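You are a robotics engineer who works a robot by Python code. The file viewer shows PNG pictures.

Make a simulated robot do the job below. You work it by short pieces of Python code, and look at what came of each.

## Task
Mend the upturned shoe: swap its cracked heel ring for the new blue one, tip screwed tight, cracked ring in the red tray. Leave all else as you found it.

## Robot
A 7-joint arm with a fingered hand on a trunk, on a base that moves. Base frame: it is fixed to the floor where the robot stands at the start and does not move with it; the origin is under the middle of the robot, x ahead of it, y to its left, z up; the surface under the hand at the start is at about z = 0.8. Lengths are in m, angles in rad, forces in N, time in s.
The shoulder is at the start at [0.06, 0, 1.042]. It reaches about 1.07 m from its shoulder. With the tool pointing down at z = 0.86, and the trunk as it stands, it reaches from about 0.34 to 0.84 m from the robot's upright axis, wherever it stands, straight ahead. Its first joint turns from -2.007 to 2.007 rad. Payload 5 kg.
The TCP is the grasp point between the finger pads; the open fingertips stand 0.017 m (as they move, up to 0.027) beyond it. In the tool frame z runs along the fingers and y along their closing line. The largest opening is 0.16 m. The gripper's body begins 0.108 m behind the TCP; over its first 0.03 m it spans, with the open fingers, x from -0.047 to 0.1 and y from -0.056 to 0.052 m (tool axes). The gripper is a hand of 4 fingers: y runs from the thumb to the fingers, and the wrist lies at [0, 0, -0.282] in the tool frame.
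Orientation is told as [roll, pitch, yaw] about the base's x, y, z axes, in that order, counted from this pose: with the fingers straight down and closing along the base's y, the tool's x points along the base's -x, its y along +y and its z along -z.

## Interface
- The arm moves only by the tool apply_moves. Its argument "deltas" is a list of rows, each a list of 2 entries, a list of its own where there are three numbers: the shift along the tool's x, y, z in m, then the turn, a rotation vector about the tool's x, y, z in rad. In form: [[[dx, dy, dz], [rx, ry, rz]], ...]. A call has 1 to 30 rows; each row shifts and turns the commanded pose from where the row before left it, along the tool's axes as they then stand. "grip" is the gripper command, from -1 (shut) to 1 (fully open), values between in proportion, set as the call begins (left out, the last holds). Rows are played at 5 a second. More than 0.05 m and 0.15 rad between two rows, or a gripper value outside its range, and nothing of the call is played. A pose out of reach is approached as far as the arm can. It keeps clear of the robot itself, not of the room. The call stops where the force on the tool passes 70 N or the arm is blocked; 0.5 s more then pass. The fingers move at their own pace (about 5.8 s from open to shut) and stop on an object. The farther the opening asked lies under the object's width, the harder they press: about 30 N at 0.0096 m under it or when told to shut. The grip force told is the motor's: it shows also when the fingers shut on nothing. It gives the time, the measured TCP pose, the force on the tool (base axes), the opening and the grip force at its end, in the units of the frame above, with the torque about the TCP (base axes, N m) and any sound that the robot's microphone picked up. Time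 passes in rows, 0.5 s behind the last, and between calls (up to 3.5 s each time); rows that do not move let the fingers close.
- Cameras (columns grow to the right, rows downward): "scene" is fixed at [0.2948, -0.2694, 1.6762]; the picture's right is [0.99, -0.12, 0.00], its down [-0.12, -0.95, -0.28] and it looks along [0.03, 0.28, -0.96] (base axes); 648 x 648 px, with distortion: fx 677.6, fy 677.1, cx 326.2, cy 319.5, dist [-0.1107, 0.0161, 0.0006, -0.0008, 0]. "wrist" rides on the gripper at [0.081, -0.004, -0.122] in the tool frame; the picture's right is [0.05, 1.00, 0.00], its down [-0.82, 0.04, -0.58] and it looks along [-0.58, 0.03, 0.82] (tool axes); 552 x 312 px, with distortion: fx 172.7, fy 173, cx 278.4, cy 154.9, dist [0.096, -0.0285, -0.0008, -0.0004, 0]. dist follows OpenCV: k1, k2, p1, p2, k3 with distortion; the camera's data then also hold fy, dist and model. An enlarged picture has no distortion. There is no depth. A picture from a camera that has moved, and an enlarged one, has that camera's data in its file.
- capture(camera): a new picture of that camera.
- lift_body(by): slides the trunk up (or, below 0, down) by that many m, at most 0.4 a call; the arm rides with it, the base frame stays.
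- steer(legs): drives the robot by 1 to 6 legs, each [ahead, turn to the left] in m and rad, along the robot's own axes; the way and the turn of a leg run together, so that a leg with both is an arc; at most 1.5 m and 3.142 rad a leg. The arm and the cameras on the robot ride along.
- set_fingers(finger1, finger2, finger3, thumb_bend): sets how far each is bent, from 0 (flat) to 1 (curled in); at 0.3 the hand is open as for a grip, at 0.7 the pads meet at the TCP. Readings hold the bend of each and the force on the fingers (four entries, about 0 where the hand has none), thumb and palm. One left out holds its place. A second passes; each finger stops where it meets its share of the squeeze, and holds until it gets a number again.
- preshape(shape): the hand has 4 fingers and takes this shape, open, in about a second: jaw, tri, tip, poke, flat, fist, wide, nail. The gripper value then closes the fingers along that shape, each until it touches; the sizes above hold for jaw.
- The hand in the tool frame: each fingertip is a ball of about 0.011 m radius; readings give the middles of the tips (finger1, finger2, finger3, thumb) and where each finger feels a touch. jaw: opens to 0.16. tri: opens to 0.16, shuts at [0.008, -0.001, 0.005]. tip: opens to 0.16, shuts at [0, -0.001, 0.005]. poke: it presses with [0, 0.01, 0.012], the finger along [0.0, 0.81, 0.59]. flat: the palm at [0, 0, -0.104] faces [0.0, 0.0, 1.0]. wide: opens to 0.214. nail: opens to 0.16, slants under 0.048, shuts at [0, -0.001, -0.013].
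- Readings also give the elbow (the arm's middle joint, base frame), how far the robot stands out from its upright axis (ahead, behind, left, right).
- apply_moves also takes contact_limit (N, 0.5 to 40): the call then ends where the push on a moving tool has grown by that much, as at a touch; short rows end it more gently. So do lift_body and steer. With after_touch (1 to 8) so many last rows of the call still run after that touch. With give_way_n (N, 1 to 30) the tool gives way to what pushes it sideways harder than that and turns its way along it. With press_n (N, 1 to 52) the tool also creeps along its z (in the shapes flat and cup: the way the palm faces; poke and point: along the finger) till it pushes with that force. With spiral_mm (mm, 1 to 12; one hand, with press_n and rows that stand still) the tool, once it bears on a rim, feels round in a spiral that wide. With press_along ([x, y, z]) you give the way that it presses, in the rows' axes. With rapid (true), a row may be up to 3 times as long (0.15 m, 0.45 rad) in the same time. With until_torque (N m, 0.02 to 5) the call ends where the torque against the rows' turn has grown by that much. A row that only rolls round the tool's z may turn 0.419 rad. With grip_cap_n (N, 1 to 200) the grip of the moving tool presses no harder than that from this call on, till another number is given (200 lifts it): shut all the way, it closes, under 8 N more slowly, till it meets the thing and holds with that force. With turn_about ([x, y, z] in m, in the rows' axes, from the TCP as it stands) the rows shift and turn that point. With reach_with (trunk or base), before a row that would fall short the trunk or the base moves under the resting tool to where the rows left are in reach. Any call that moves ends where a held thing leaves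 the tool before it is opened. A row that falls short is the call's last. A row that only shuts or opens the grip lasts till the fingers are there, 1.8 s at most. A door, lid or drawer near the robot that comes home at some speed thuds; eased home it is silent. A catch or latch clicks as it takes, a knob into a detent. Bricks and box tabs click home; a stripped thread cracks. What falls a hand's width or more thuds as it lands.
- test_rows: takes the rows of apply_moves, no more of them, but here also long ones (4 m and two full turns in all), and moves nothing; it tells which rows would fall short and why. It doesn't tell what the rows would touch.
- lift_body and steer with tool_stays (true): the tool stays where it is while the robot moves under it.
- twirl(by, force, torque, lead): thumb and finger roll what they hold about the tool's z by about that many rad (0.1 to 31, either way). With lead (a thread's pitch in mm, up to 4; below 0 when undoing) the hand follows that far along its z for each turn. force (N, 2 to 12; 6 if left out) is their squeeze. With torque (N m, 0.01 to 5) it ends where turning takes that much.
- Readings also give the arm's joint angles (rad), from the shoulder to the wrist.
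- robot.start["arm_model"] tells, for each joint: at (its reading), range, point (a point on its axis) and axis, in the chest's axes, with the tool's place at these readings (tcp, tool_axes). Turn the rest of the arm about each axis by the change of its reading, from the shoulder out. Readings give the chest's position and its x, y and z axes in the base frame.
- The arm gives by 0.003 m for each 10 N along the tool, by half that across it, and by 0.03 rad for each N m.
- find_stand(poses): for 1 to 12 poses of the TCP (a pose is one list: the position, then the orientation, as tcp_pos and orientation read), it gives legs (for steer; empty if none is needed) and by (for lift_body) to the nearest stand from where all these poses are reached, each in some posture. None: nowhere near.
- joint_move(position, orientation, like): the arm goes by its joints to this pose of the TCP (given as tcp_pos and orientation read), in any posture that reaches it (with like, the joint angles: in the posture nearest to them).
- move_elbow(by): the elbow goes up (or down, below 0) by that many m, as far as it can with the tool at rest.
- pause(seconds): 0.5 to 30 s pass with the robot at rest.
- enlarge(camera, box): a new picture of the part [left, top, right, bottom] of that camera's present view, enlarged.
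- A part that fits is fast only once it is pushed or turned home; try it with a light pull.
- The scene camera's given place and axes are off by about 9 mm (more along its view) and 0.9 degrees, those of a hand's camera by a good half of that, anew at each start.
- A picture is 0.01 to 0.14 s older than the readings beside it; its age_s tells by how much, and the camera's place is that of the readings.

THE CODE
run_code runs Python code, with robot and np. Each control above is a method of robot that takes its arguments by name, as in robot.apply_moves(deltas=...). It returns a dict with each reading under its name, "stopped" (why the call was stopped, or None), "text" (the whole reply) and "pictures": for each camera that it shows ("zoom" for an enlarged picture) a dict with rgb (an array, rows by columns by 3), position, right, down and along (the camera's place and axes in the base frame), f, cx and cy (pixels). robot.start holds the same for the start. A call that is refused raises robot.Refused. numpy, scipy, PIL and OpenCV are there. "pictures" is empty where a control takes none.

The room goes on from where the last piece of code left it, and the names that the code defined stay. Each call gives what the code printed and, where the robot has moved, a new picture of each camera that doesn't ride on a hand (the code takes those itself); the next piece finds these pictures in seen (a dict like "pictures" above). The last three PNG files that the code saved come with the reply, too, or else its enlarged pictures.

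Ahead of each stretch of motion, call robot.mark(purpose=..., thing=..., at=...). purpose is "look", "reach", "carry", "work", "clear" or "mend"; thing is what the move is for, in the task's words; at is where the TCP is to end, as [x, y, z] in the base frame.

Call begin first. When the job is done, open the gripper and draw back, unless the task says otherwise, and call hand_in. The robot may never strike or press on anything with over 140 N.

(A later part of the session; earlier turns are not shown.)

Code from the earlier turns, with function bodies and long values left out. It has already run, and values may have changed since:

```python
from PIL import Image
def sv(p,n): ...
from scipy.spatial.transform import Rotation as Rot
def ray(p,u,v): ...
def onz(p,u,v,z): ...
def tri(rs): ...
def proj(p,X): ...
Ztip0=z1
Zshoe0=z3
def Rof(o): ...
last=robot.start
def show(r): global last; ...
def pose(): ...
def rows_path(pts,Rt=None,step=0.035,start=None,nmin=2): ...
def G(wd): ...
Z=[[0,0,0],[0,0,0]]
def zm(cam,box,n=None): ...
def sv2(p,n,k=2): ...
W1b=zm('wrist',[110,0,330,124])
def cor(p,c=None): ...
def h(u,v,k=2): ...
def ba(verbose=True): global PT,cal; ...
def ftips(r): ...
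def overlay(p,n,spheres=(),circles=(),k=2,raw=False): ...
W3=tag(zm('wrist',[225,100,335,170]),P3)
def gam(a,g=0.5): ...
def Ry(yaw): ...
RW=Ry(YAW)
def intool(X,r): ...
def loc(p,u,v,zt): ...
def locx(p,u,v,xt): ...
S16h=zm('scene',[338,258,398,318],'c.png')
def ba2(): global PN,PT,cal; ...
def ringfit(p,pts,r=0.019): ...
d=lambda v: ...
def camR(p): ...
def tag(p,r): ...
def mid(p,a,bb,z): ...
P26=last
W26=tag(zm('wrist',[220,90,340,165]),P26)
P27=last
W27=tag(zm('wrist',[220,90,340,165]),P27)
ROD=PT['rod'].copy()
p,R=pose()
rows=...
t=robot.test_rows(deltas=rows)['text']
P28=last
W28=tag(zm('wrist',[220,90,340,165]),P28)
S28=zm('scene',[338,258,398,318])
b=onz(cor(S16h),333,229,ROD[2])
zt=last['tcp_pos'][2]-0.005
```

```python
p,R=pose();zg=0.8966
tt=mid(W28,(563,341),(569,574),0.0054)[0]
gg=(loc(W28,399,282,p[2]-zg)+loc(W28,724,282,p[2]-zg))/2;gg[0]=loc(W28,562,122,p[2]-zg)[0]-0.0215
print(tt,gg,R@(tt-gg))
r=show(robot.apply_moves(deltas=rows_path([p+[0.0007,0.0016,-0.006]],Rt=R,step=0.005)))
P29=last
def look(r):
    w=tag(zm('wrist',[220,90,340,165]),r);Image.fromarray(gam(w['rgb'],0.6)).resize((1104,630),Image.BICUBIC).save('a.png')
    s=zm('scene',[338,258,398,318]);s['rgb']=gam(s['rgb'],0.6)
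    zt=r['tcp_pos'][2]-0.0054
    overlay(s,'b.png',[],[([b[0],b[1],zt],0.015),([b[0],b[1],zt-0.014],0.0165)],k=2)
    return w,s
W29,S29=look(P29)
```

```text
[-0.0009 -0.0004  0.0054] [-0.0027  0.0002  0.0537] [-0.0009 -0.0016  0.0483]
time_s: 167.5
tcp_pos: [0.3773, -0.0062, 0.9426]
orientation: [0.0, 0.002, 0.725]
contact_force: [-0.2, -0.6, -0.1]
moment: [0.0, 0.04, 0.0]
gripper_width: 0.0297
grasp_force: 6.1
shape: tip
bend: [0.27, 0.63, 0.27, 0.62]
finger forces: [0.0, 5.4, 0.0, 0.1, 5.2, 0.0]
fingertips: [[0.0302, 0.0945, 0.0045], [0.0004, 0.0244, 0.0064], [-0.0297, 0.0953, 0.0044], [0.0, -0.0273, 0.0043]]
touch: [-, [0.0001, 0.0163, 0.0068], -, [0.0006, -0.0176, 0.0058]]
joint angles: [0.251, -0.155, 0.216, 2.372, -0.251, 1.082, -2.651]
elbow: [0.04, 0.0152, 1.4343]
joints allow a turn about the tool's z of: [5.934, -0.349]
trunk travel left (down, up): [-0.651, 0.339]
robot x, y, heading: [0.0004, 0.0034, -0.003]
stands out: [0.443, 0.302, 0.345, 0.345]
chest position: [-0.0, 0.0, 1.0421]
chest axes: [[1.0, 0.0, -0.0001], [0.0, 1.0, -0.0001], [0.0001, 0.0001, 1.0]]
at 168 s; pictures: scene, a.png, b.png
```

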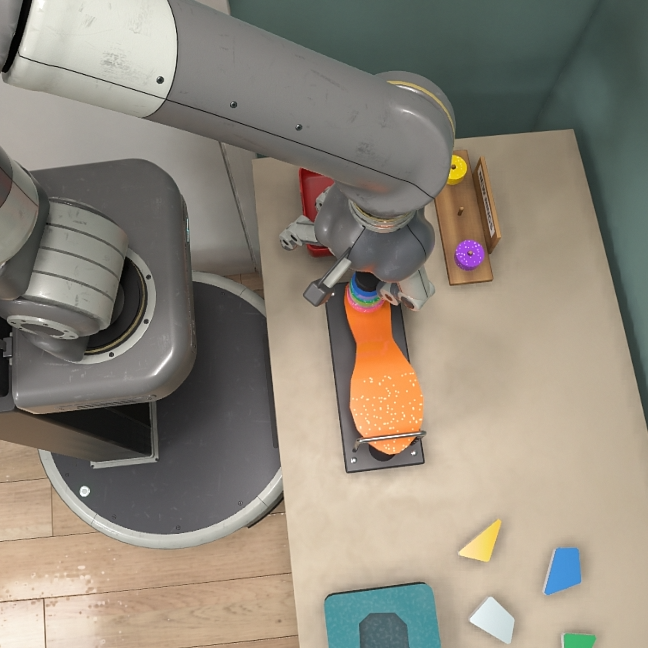

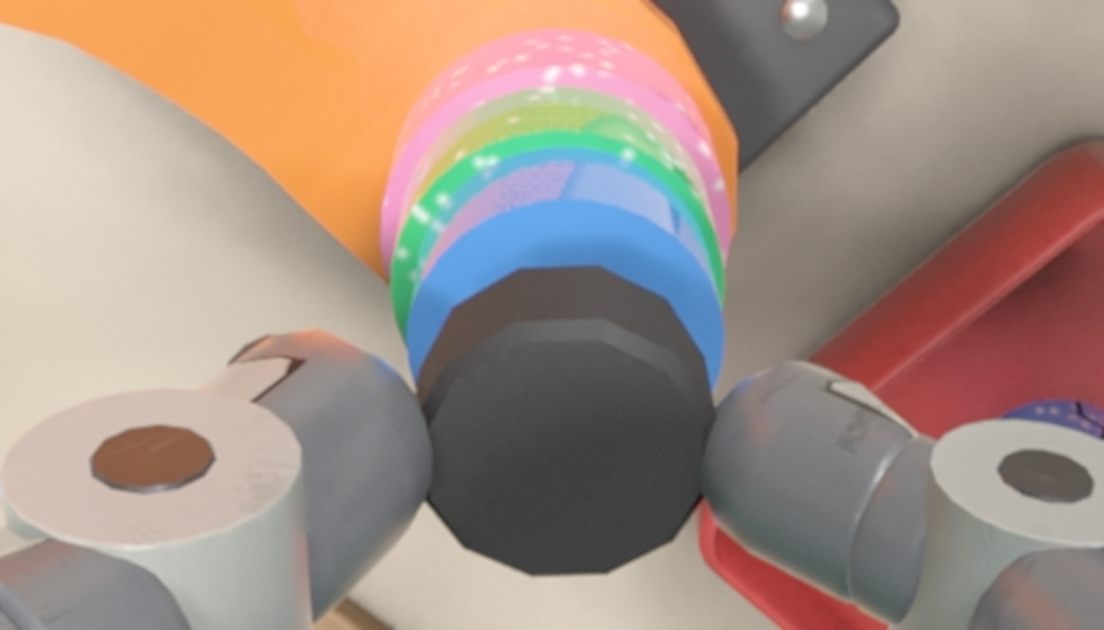

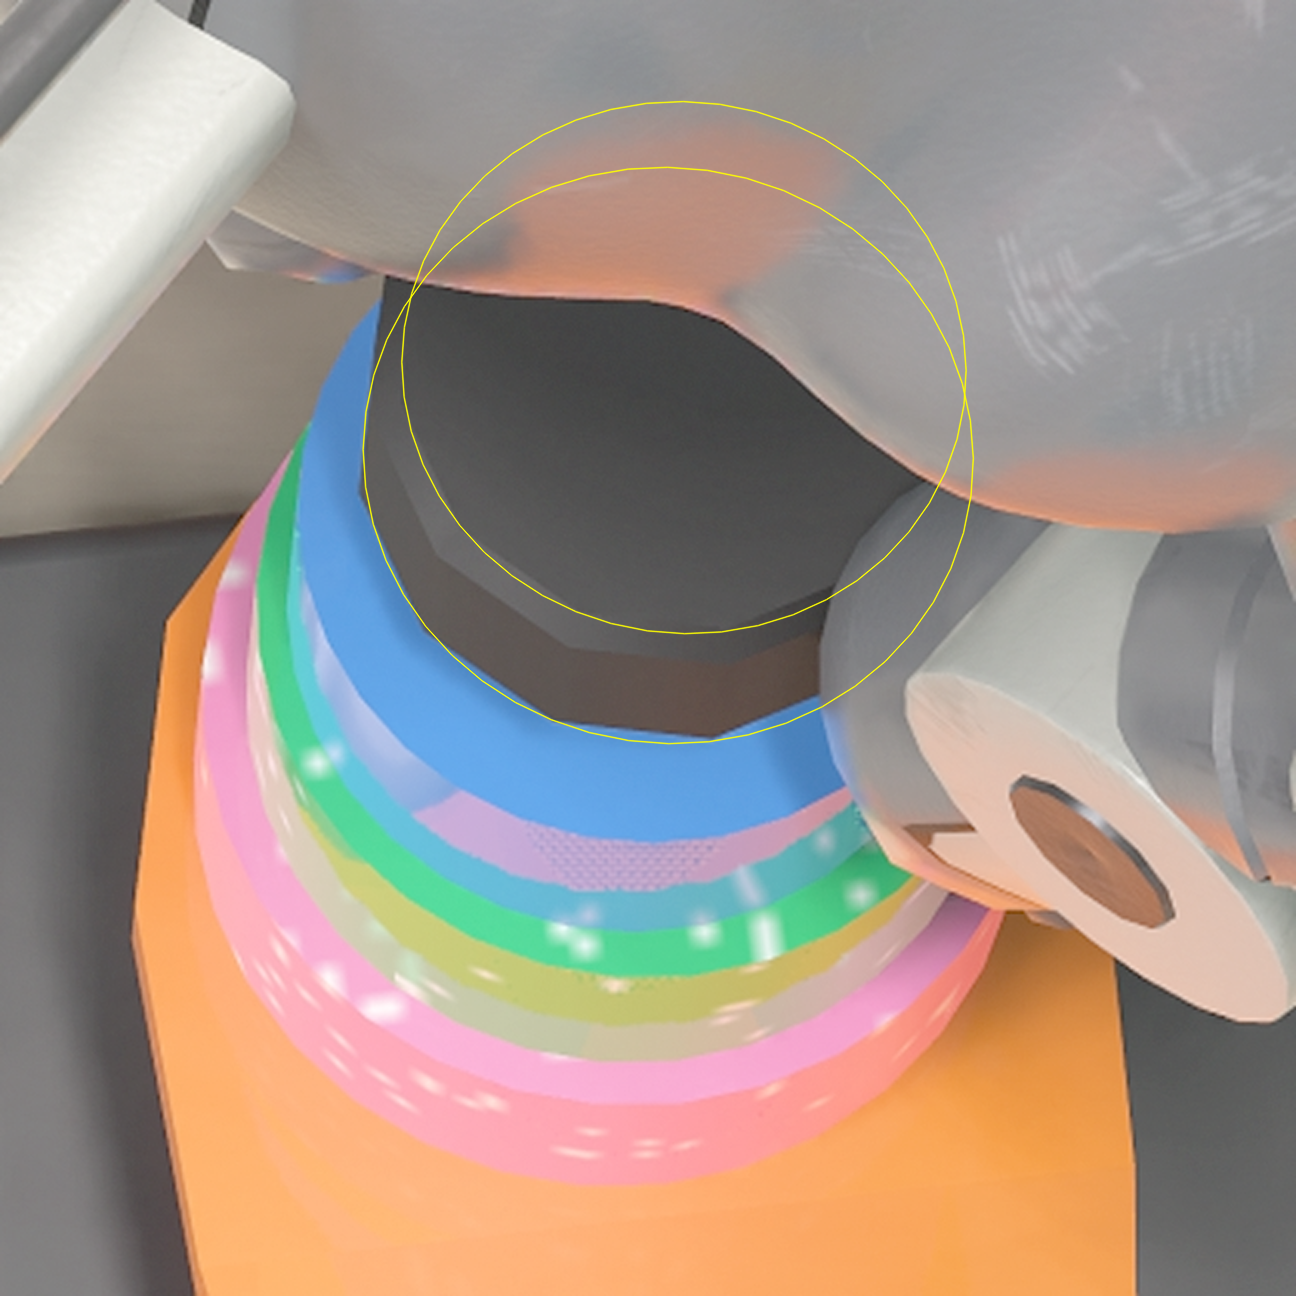

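```python
p,R=pose()
r=show(robot.apply_moves(deltas=[d([0,0,-0.0012])]*9,contact_limit=2.5))
P30=last
W30,S30=look(P30)
```

```text
time_s: 170.1
tcp_pos: [0.3783, -0.0067, 0.9349]
orientation: [-0.001, -0.001, 0.724]
contact_force: [-0.4, -0.4, 1.0]
moment: [0.02, 0.01, -0.03]
gripper_width: 0.0293
grasp_force: 7.3
shape: tip
bend: [0.27, 0.63, 0.27, 0.62]
finger forces: [0.0, 6.0, 0.1, 0.1, 5.9, 0.1]
fingertips: [[0.0302, 0.0945, 0.0045], [0.0004, 0.0244, 0.0064], [-0.0297, 0.0953, 0.0044], [0.0, -0.0273, 0.0043]]
touch: [-, [-0.0005, 0.0161, 0.006], -, [0.0003, -0.016, 0.0062]]
joint angles: [0.251, -0.141, 0.216, 2.381, -0.244, 1.052, -2.637]
elbow: [0.0459, 0.0125, 1.4293]
joints allow a turn about the tool's z of: [5.934, -0.349]
trunk travel left (down, up): [-0.651, 0.339]
robot x, y, heading: [0.0004, 0.0034, -0.003]
stands out: [0.443, 0.302, 0.345, 0.345]
chest position: [-0.0002, -0.0001, 1.0421]
chest axes: [[1.0, 0.0, 0.0001], [0.0, 1.0, 0.0], [-0.0001, 0.0, 1.0]]
stopped in row 9: the force on the tool changed by as much as was asked; the commanded pose now lies on the row's line, as far along as the tool got
at 170 s; pictures: scene, a.png, b.png
```

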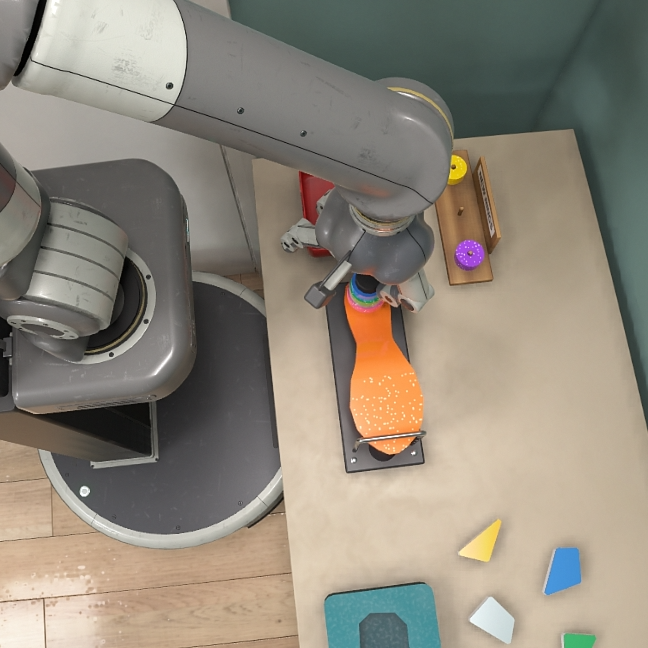

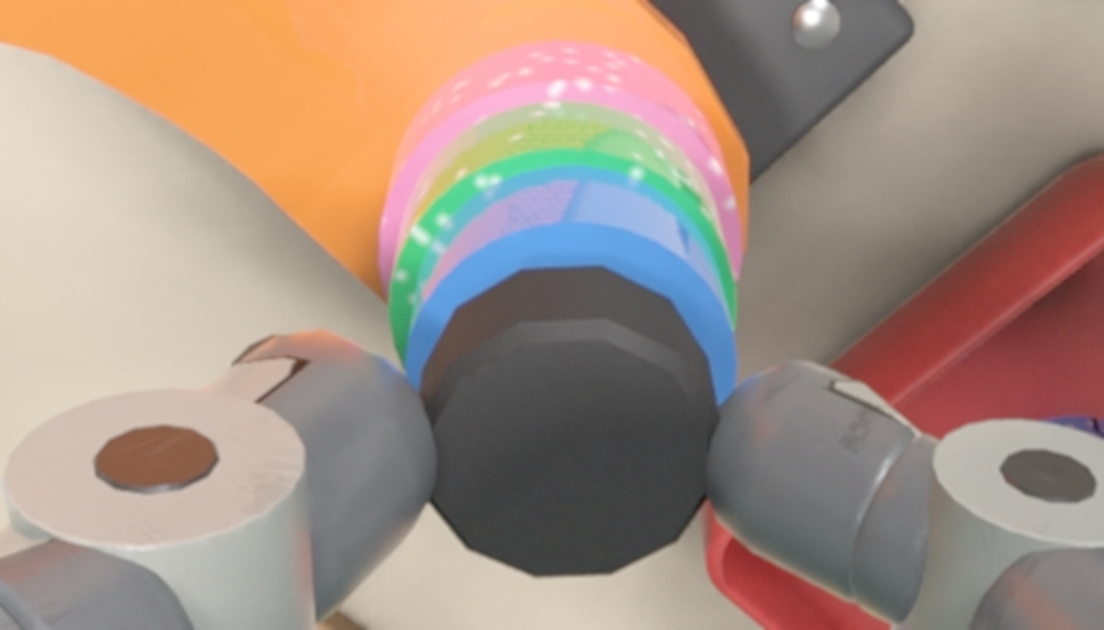

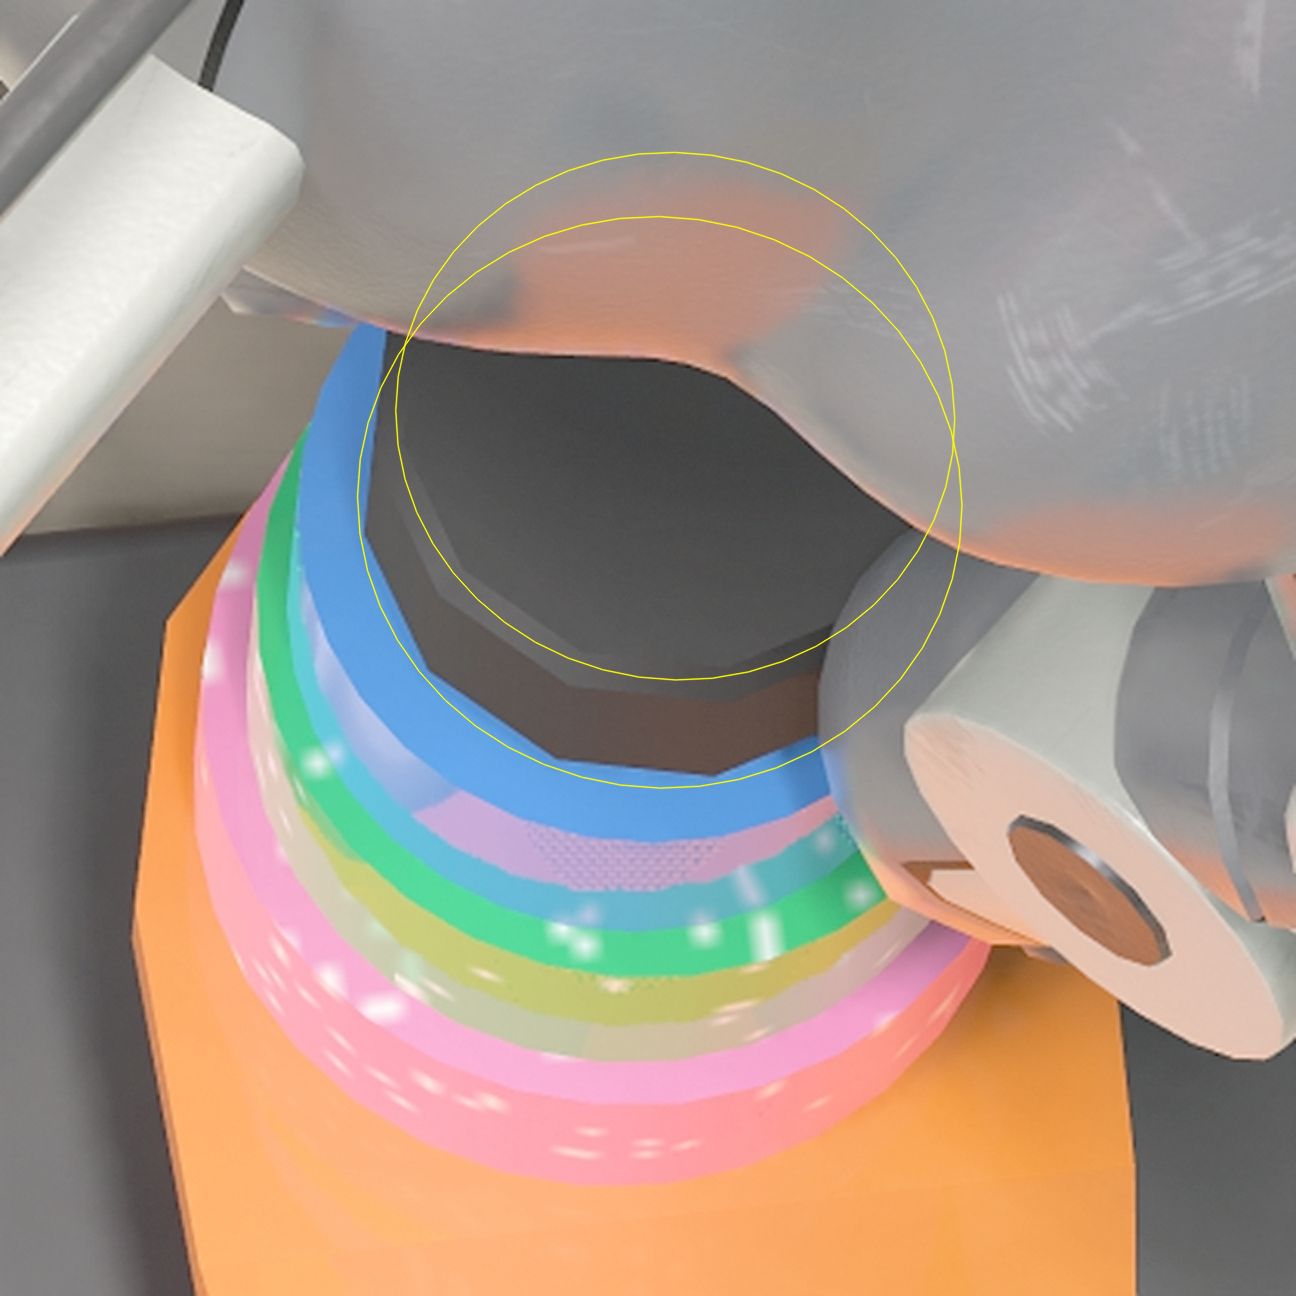

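```python
robot.mark(purpose='work',thing='heel tip',at=[0.378,-0.0067,0.929])
r=show(robot.twirl(by=6.28,force=7,lead=1.0,torque=0.12))
P31=last
W31,S31=look(P31)
```

```text
time_s: 187.5
tcp_pos: [0.3783, -0.0079, 0.9342]
orientation: [0.009, -0.001, 1.566]
contact_force: [-0.5, -0.2, 0.8]
mean force: [-0.12, 0.25, 0.2]
moment: [0.01, 0.02, -0.02]
gripper_width: 0.0382
grasp_force: 0.1
shape: tip
bend: [0.04, 0.6, 0.03, 0.6]
finger forces: [0.0, 0.0, 0.0, 0.1, 0.0, 0.0]
fingertips: [[0.0305, 0.1196, -0.0105], [0.0007, 0.0294, 0.0076], [-0.0298, 0.1232, -0.0138], [-0.0003, -0.0322, 0.0038]]
joint angles: [0.487, -0.147, 0.433, 2.375, -0.208, 1.065, 2.754]
elbow: [0.048, 0.0241, 1.4298]
trunk travel left (down, up): [-0.651, 0.339]
robot x, y, heading: [0.0004, 0.0034, -0.003]
stands out: [0.462, 0.302, 0.345, 0.345]
chest position: [-0.0001, 0.0, 1.0416]
chest axes: [[1.0, 0.0, 0.0], [0.0, 1.0, -0.0001], [0.0, 0.0001, 1.0]]
fingers rolled: 6.283
strokes: 4
at 188 s; pictures: scene, a.png, b.png
```

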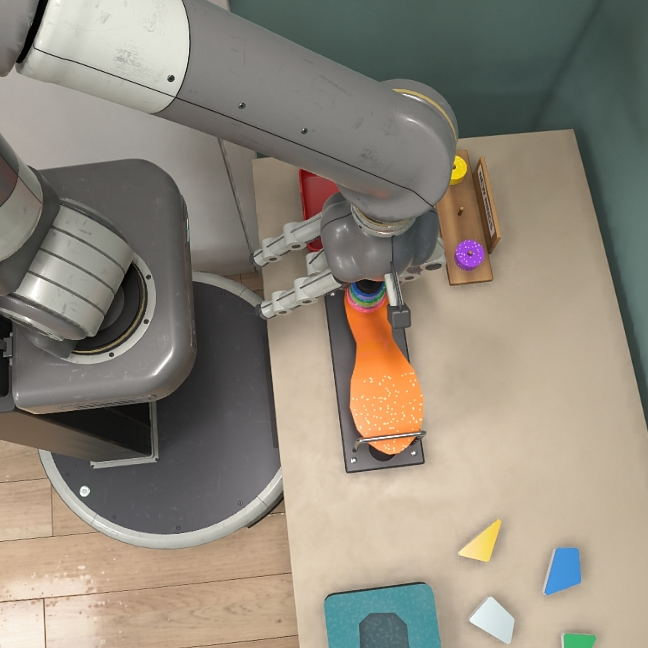

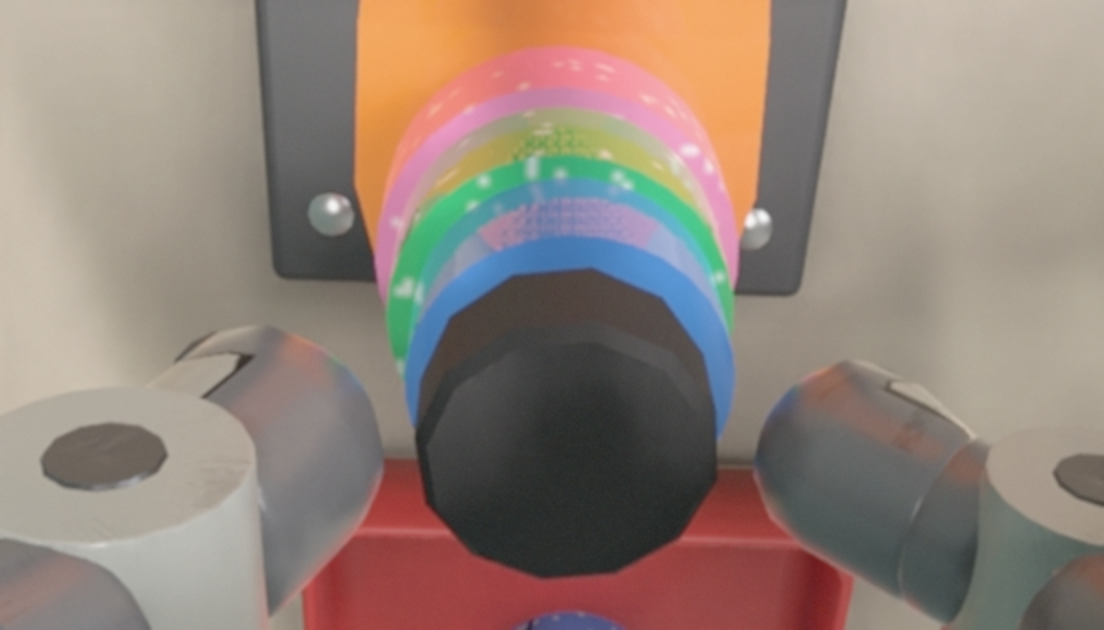

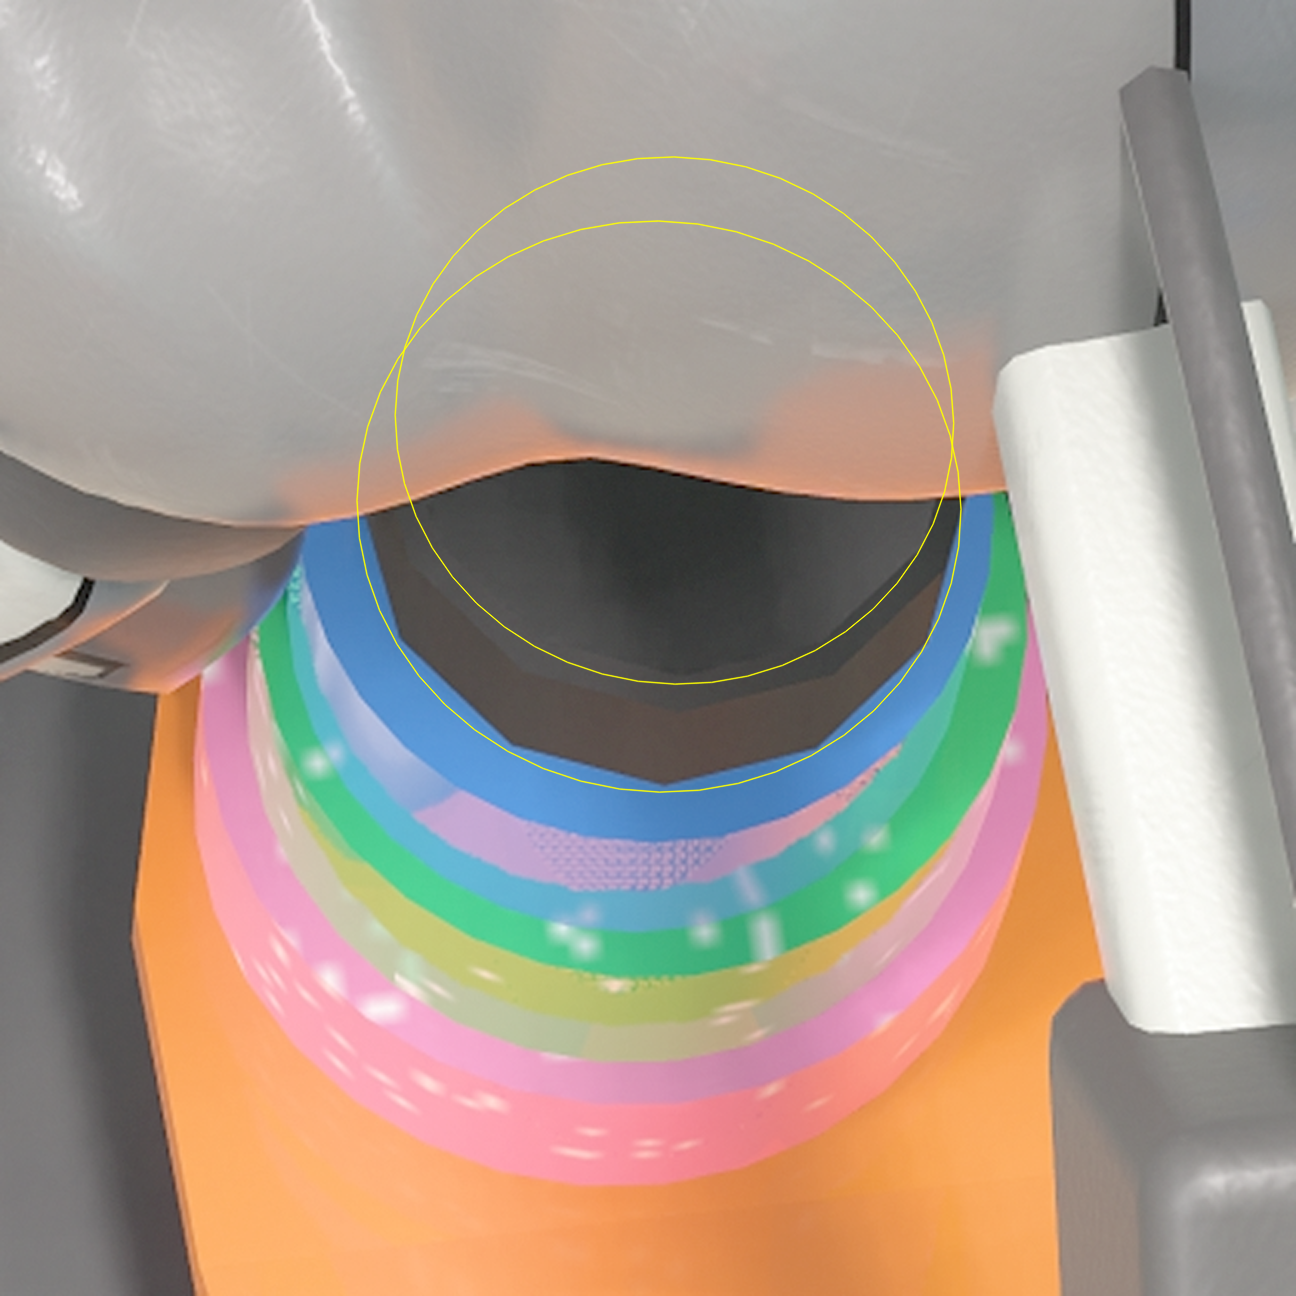

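```python
rows=[[[0,0,0.0011],[0,0,-0.14]]]*2+[[[0,0,0],[0,0,-0.39]]]*13
t=robot.test_rows(deltas=rows)['text'];assert 'every row' in t
r=show(robot.apply_moves(deltas=rows,grip=G(0.043)))
P32=last
assert np.linalg.norm(np.array(last['tcp_pos'][:2])-ROD[:2])<0.0025
r=show(robot.twirl(by=25,force=8,lead=1.0,torque=0.15))
P33=last
W33,S33=look(P33)
```

```text
time_s: 191.1
tcp_pos: [0.3765, -0.0072, 0.9339]
orientation: [0.006, 0.001, 0.636]
contact_force: [0.0, 0.9, 0.2]
moment: [-0.01, 0.0, -0.01]
gripper_width: 0.042
grasp_force: 0.1
shape: tip
bend: [0.03, 0.59, 0.02, 0.59]
finger forces: [0.1, 0.0, 0.0, 0.0, 0.0, 0.0]
fingertips: [[0.0297, 0.1225, -0.011], [0.0003, 0.0317, 0.0072], [-0.0301, 0.1255, -0.0155], [-0.0006, -0.0337, 0.0045]]
joint angles: [-0.038, -0.133, -0.061, 2.379, -0.288, 1.052, -2.508]
elbow: [0.0488, -0.0045, 1.4317]
joints allow a turn about the tool's z of: [5.585, -0.524]
trunk travel left (down, up): [-0.651, 0.339]
robot x, y, heading: [0.0004, 0.0034, -0.003]
stands out: [0.441, 0.302, 0.345, 0.345]
chest position: [-0.0001, 0.0, 1.0416]
chest axes: [[1.0, 0.0, 0.0], [0.0, 1.0, -0.0001], [0.0, 0.0001, 1.0]]
time_s: 232.1
tcp_pos: [0.3828, -0.0089, 0.9452]
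orientation: [0.005, 0.013, -3.05]
contact_force: [0.4, -0.4, 0.1]
mean force: [0.75, -0.72, 1.37]
moment: [-0.08, -0.03, -0.04]
gripper_width: 0.0047
grasp_force: 17.9
shape: tip
bend: [0.19, 0.67, 0.22, 0.69]
finger forces: [0.0, 17.3, 0.0, 0.0, 16.9, 0.0]
fingertips: [[0.0295, 0.1044, 0.0002], [0.0004, 0.0164, 0.0078], [-0.03, 0.0999, 0.0021], [-0.0006, -0.0158, 0.0048]]
touch: [-, [-0.0028, 0.0142, 0.019], -, [-0.0048, -0.0179, 0.0187]]
joint angles: [0.202, -0.155, 0.166, 2.363, -0.262, 1.077, 1.133]
elbow: [0.0409, 0.0162, 1.429]
trunk travel left (down, up): [-0.651, 0.339]
robot x, y, heading: [0.0004, 0.0034, -0.003]
stands out: [0.487, 0.302, 0.345, 0.345]
chest position: [-0.0, -0.0001, 1.0416]
chest axes: [[1.0, 0.0, -0.0001], [0.0, 1.0, 0.0], [0.0001, 0.0, 1.0]]
fingers rolled: 9.983
strokes: 6
stopped: the grip shut on nothing
at 232 s; pictures: scene, a.png, b.png
```

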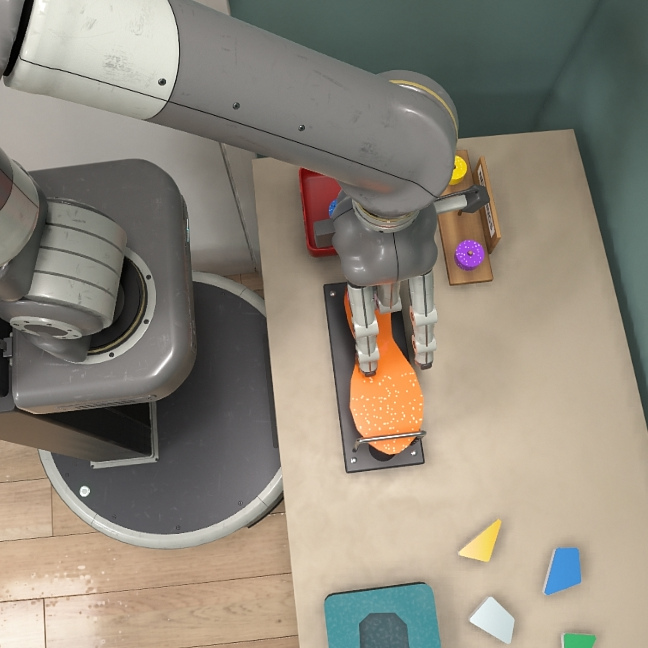

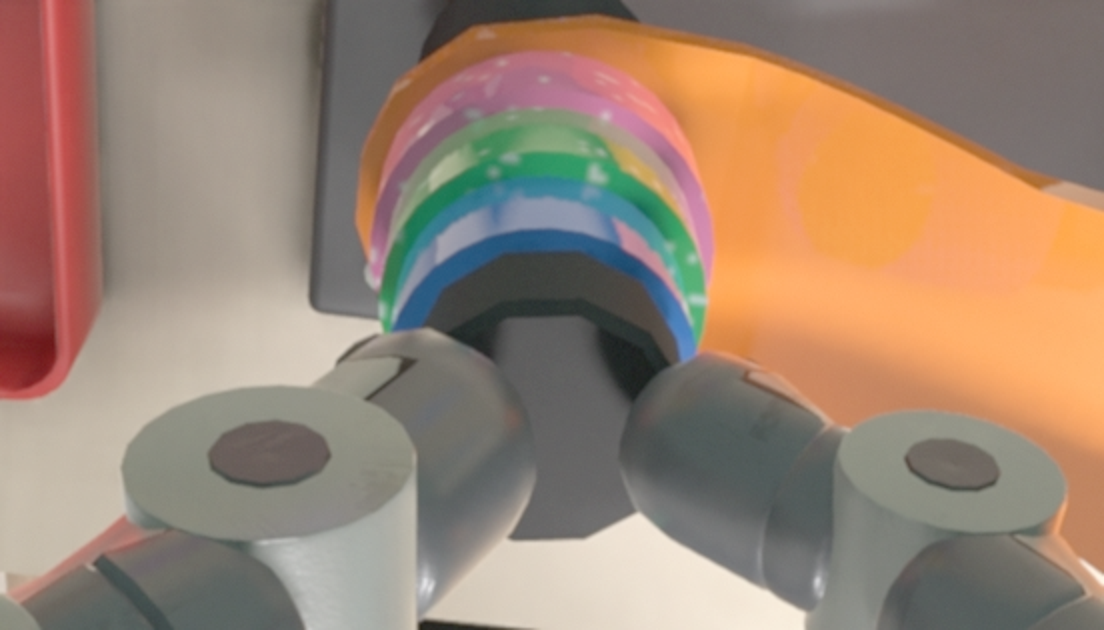

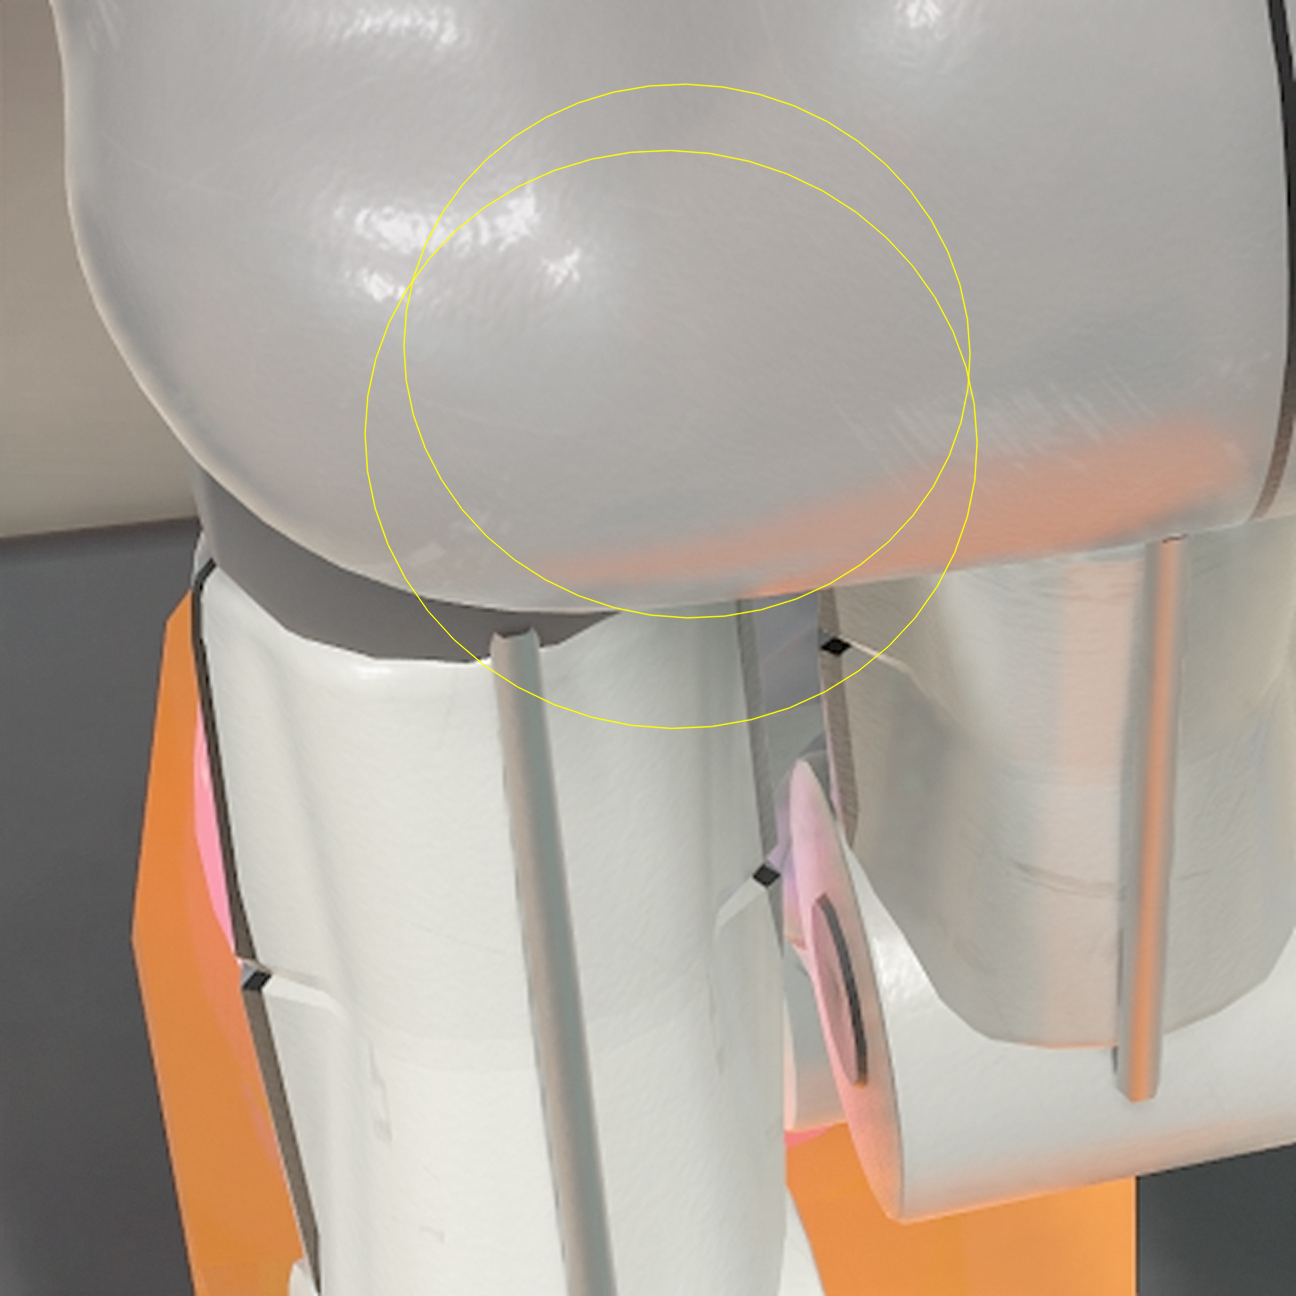

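```python
robot.mark(purpose='mend',thing='heel tip',at=[0.378,-0.0067,0.9295])
r=show(robot.apply_moves(deltas=[Z]*3,grip=G(0.048)))
P34=last
W34,S34=look(P34)
```

```text
time_s: 233.8
tcp_pos: [0.3828, -0.0086, 0.9453]
orientation: [0.003, 0.011, -3.047]
contact_force: [0.0, -0.8, 0.2]
mean force: [0.07, -0.34, -0.37]
moment: [-0.03, -0.01, -0.02]
gripper_width: 0.0481
grasp_force: 0.1
shape: tip
bend: [0.06, 0.58, 0.03, 0.58]
finger forces: [0.0, 0.0, 0.1, 0.0, 0.0, 0.0]
fingertips: [[0.0292, 0.1181, -0.0082], [0.0001, 0.0348, 0.0068], [-0.0295, 0.1216, -0.0121], [0.0002, -0.0373, 0.0037]]
joint angles: [0.202, -0.154, 0.164, 2.363, -0.26, 1.077, 1.129]
elbow: [0.0409, 0.0162, 1.429]
joints allow a turn about the tool's z of: [1.92, -4.189]
trunk travel left (down, up): [-0.651, 0.339]
robot x, y, heading: [0.0004, 0.0034, -0.003]
stands out: [0.487, 0.302, 0.345, 0.345]
chest position: [-0.0001, 0.0, 1.0416]
chest axes: [[1.0, 0.0, 0.0], [0.0, 1.0, -0.0001], [0.0, 0.0001, 1.0]]
at 234 s; pictures: scene, a.png, b.png
```

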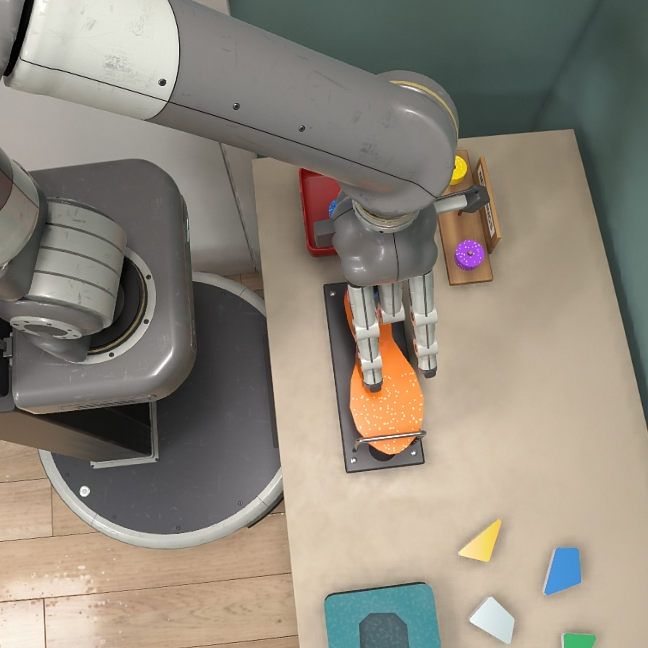

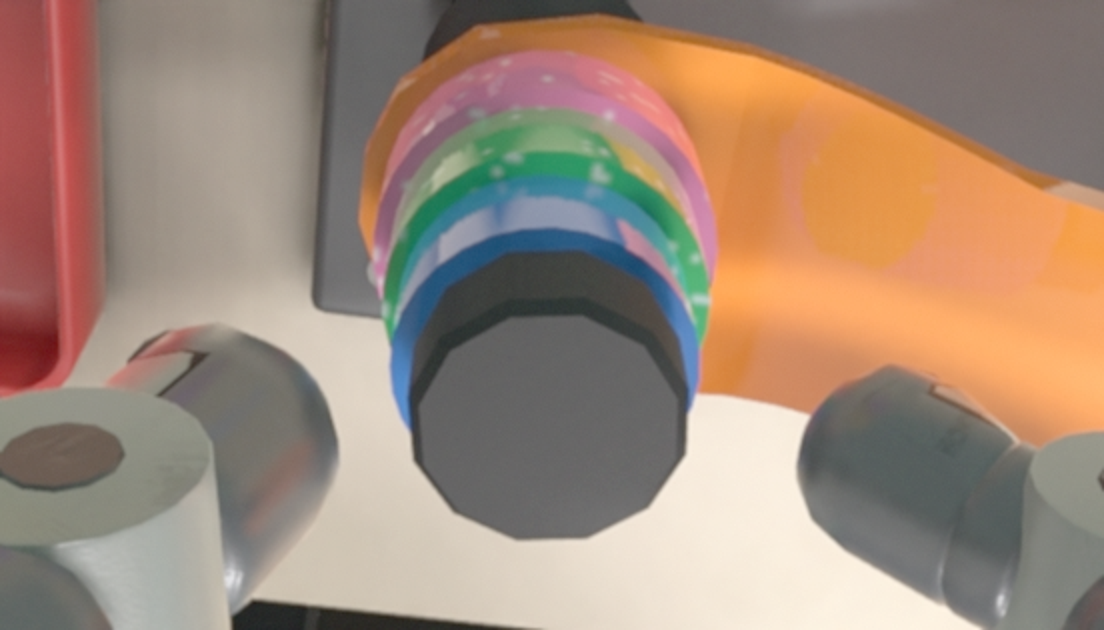

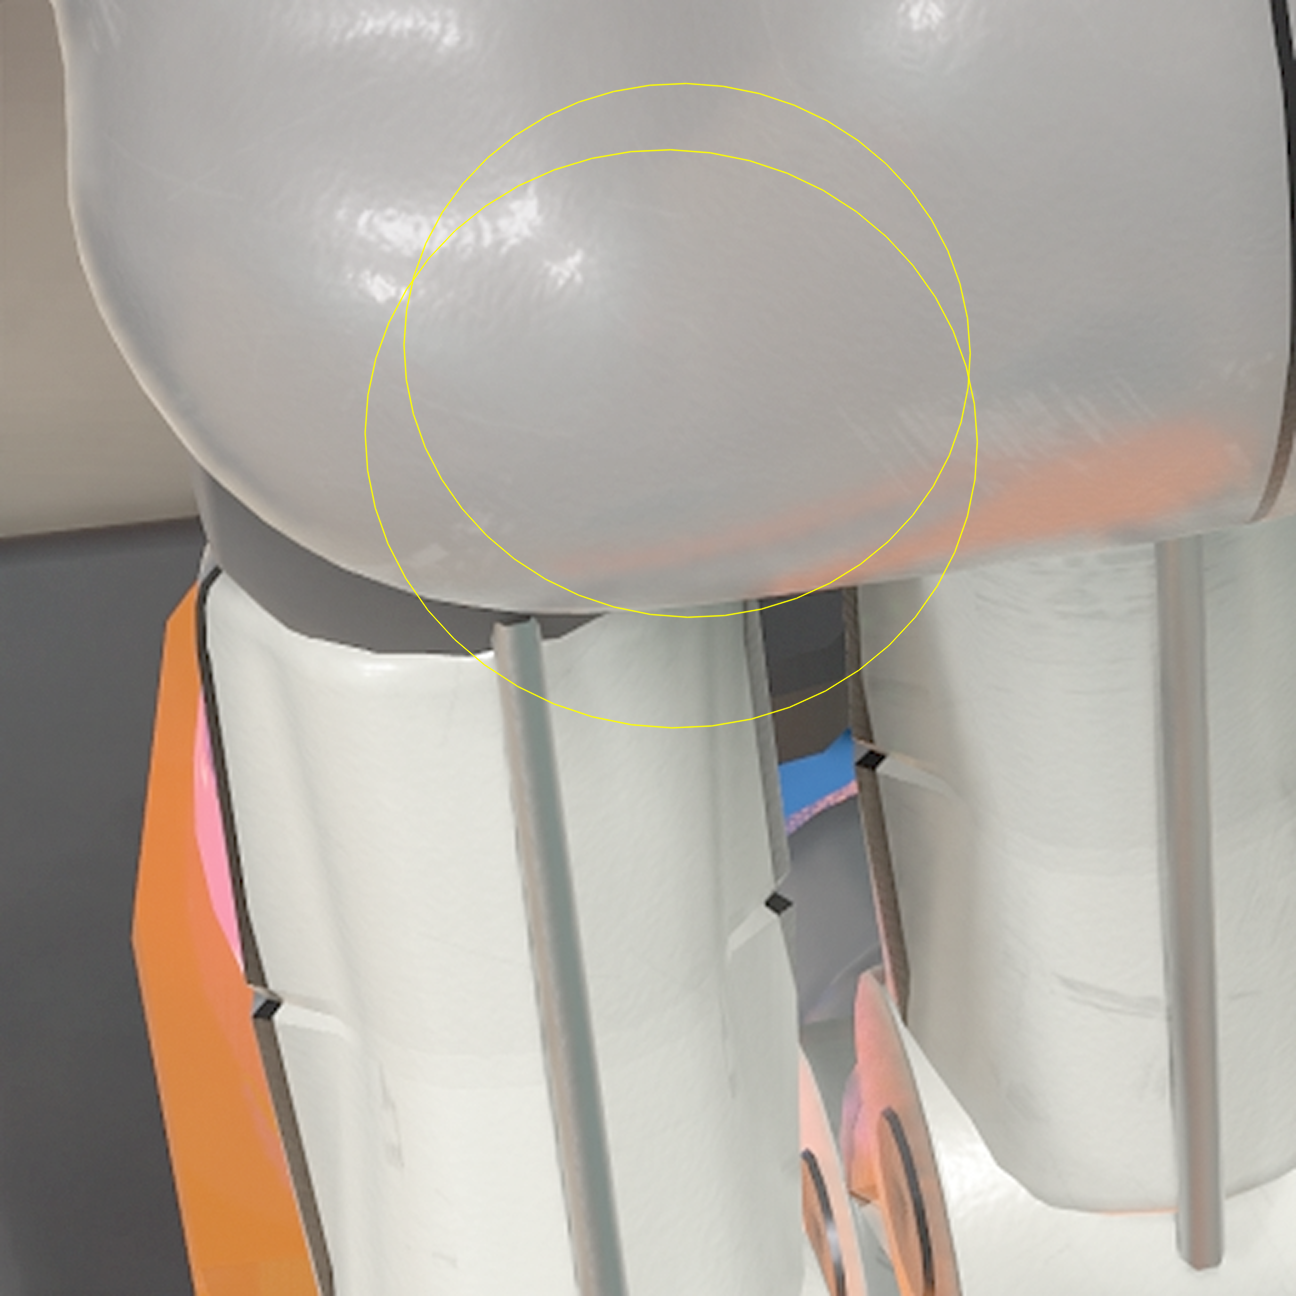

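```python
print('sole',tri([ray(cor(Zshoe0),232,362),ray(cor(W1b),*h(367,190))]))
p,R=pose()
for z in (0.9267,0.928): 
    m=mid(W34,(545,315),(552,537),p[2]-z);print(m,p+R@m[0])
rows=[[[0,0,0],[0,0,-0.25]]]+[[[0,0,0],[0,0,-0.39]]]*7+[[[0,0,0],[0,0,-0.27]]]
R1=R@Rot.from_rotvec([0,0,-0.25-0.39*7-0.27]).as_matrix()
rows+=rows_path([[0.3785,-0.0068,0.940],[0.378,-0.0066,0.9295]],Rt=Ry(0.72),start=(p,R1),step=0.006)
t=robot.test_rows(deltas=rows)['text'];assert 'every row' in t
r=show(robot.apply_moves(deltas=rows))
P35=last
def look2(r):
    w=tag(zm('wrist',[225,100,335,170]),r)
    Image.fromarray(gam(np.vstack([w['rgb'],W3['rgb']]),0.6)).resize((1104,1260),Image.BICUBIC).save('a.png')
    s=zm('scene',[338,258,398,318])
    Image.fromarray(gam(np.hstack([s['rgb'][150:480,130:530],Ztip0['rgb'][150:480,130:530]]),0.6)).resize((1600,660),Image.BICUBIC).save('b.png')
    return w,s
W35,S35=look2(P35)
```

```text
sole (array([ 0.3427, -0.1226,  0.9248]), [np.float64(0.0018435654840317777), np.float64(0.0018435654840317974)])
(array([-0.005 , -0.0018,  0.0186]), np.float64(0.029675501016665478)) [ 0.3779 -0.0073  0.9266]
(array([-0.0042, -0.0019,  0.0173]), np.float64(0.02940801631945915)) [ 0.3786 -0.0071  0.9279]
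time_s: 237.3
tcp_pos: [0.3783, -0.0072, 0.9281]
orientation: [0.003, -0.002, 0.721]
contact_force: [0.7, -0.3, 0.3]
moment: [-0.01, 0.0, 0.01]
gripper_width: 0.0481
grasp_force: 0.0
shape: tip
bend: [0.02, 0.58, 0.03, 0.58]
finger forces: [0.2, 0.0, 0.1, 0.1, 0.1, 0.1]
fingertips: [[0.0295, 0.1224, -0.013], [0.0001, 0.0348, 0.0068], [-0.0295, 0.1216, -0.0121], [0.0002, -0.0373, 0.0037]]
joint angles: [-0.173, -0.133, -0.185, 2.391, -0.302, 1.028, -2.56]
elbow: [0.0486, -0.0073, 1.4288]
joints allow a turn about the tool's z of: [5.585, -0.524]
trunk travel left (down, up): [-0.651, 0.339]
robot x, y, heading: [0.0004, 0.0034, -0.003]
stands out: [0.446, 0.302, 0.345, 0.345]
chest position: [0.0001, 0.0, 1.0416]
chest axes: [[1.0, 0.0, -0.0002], [0.0, 1.0, -0.0001], [0.0002, 0.0001, 1.0]]
at 237 s; pictures: scene, a.png, b.png
```

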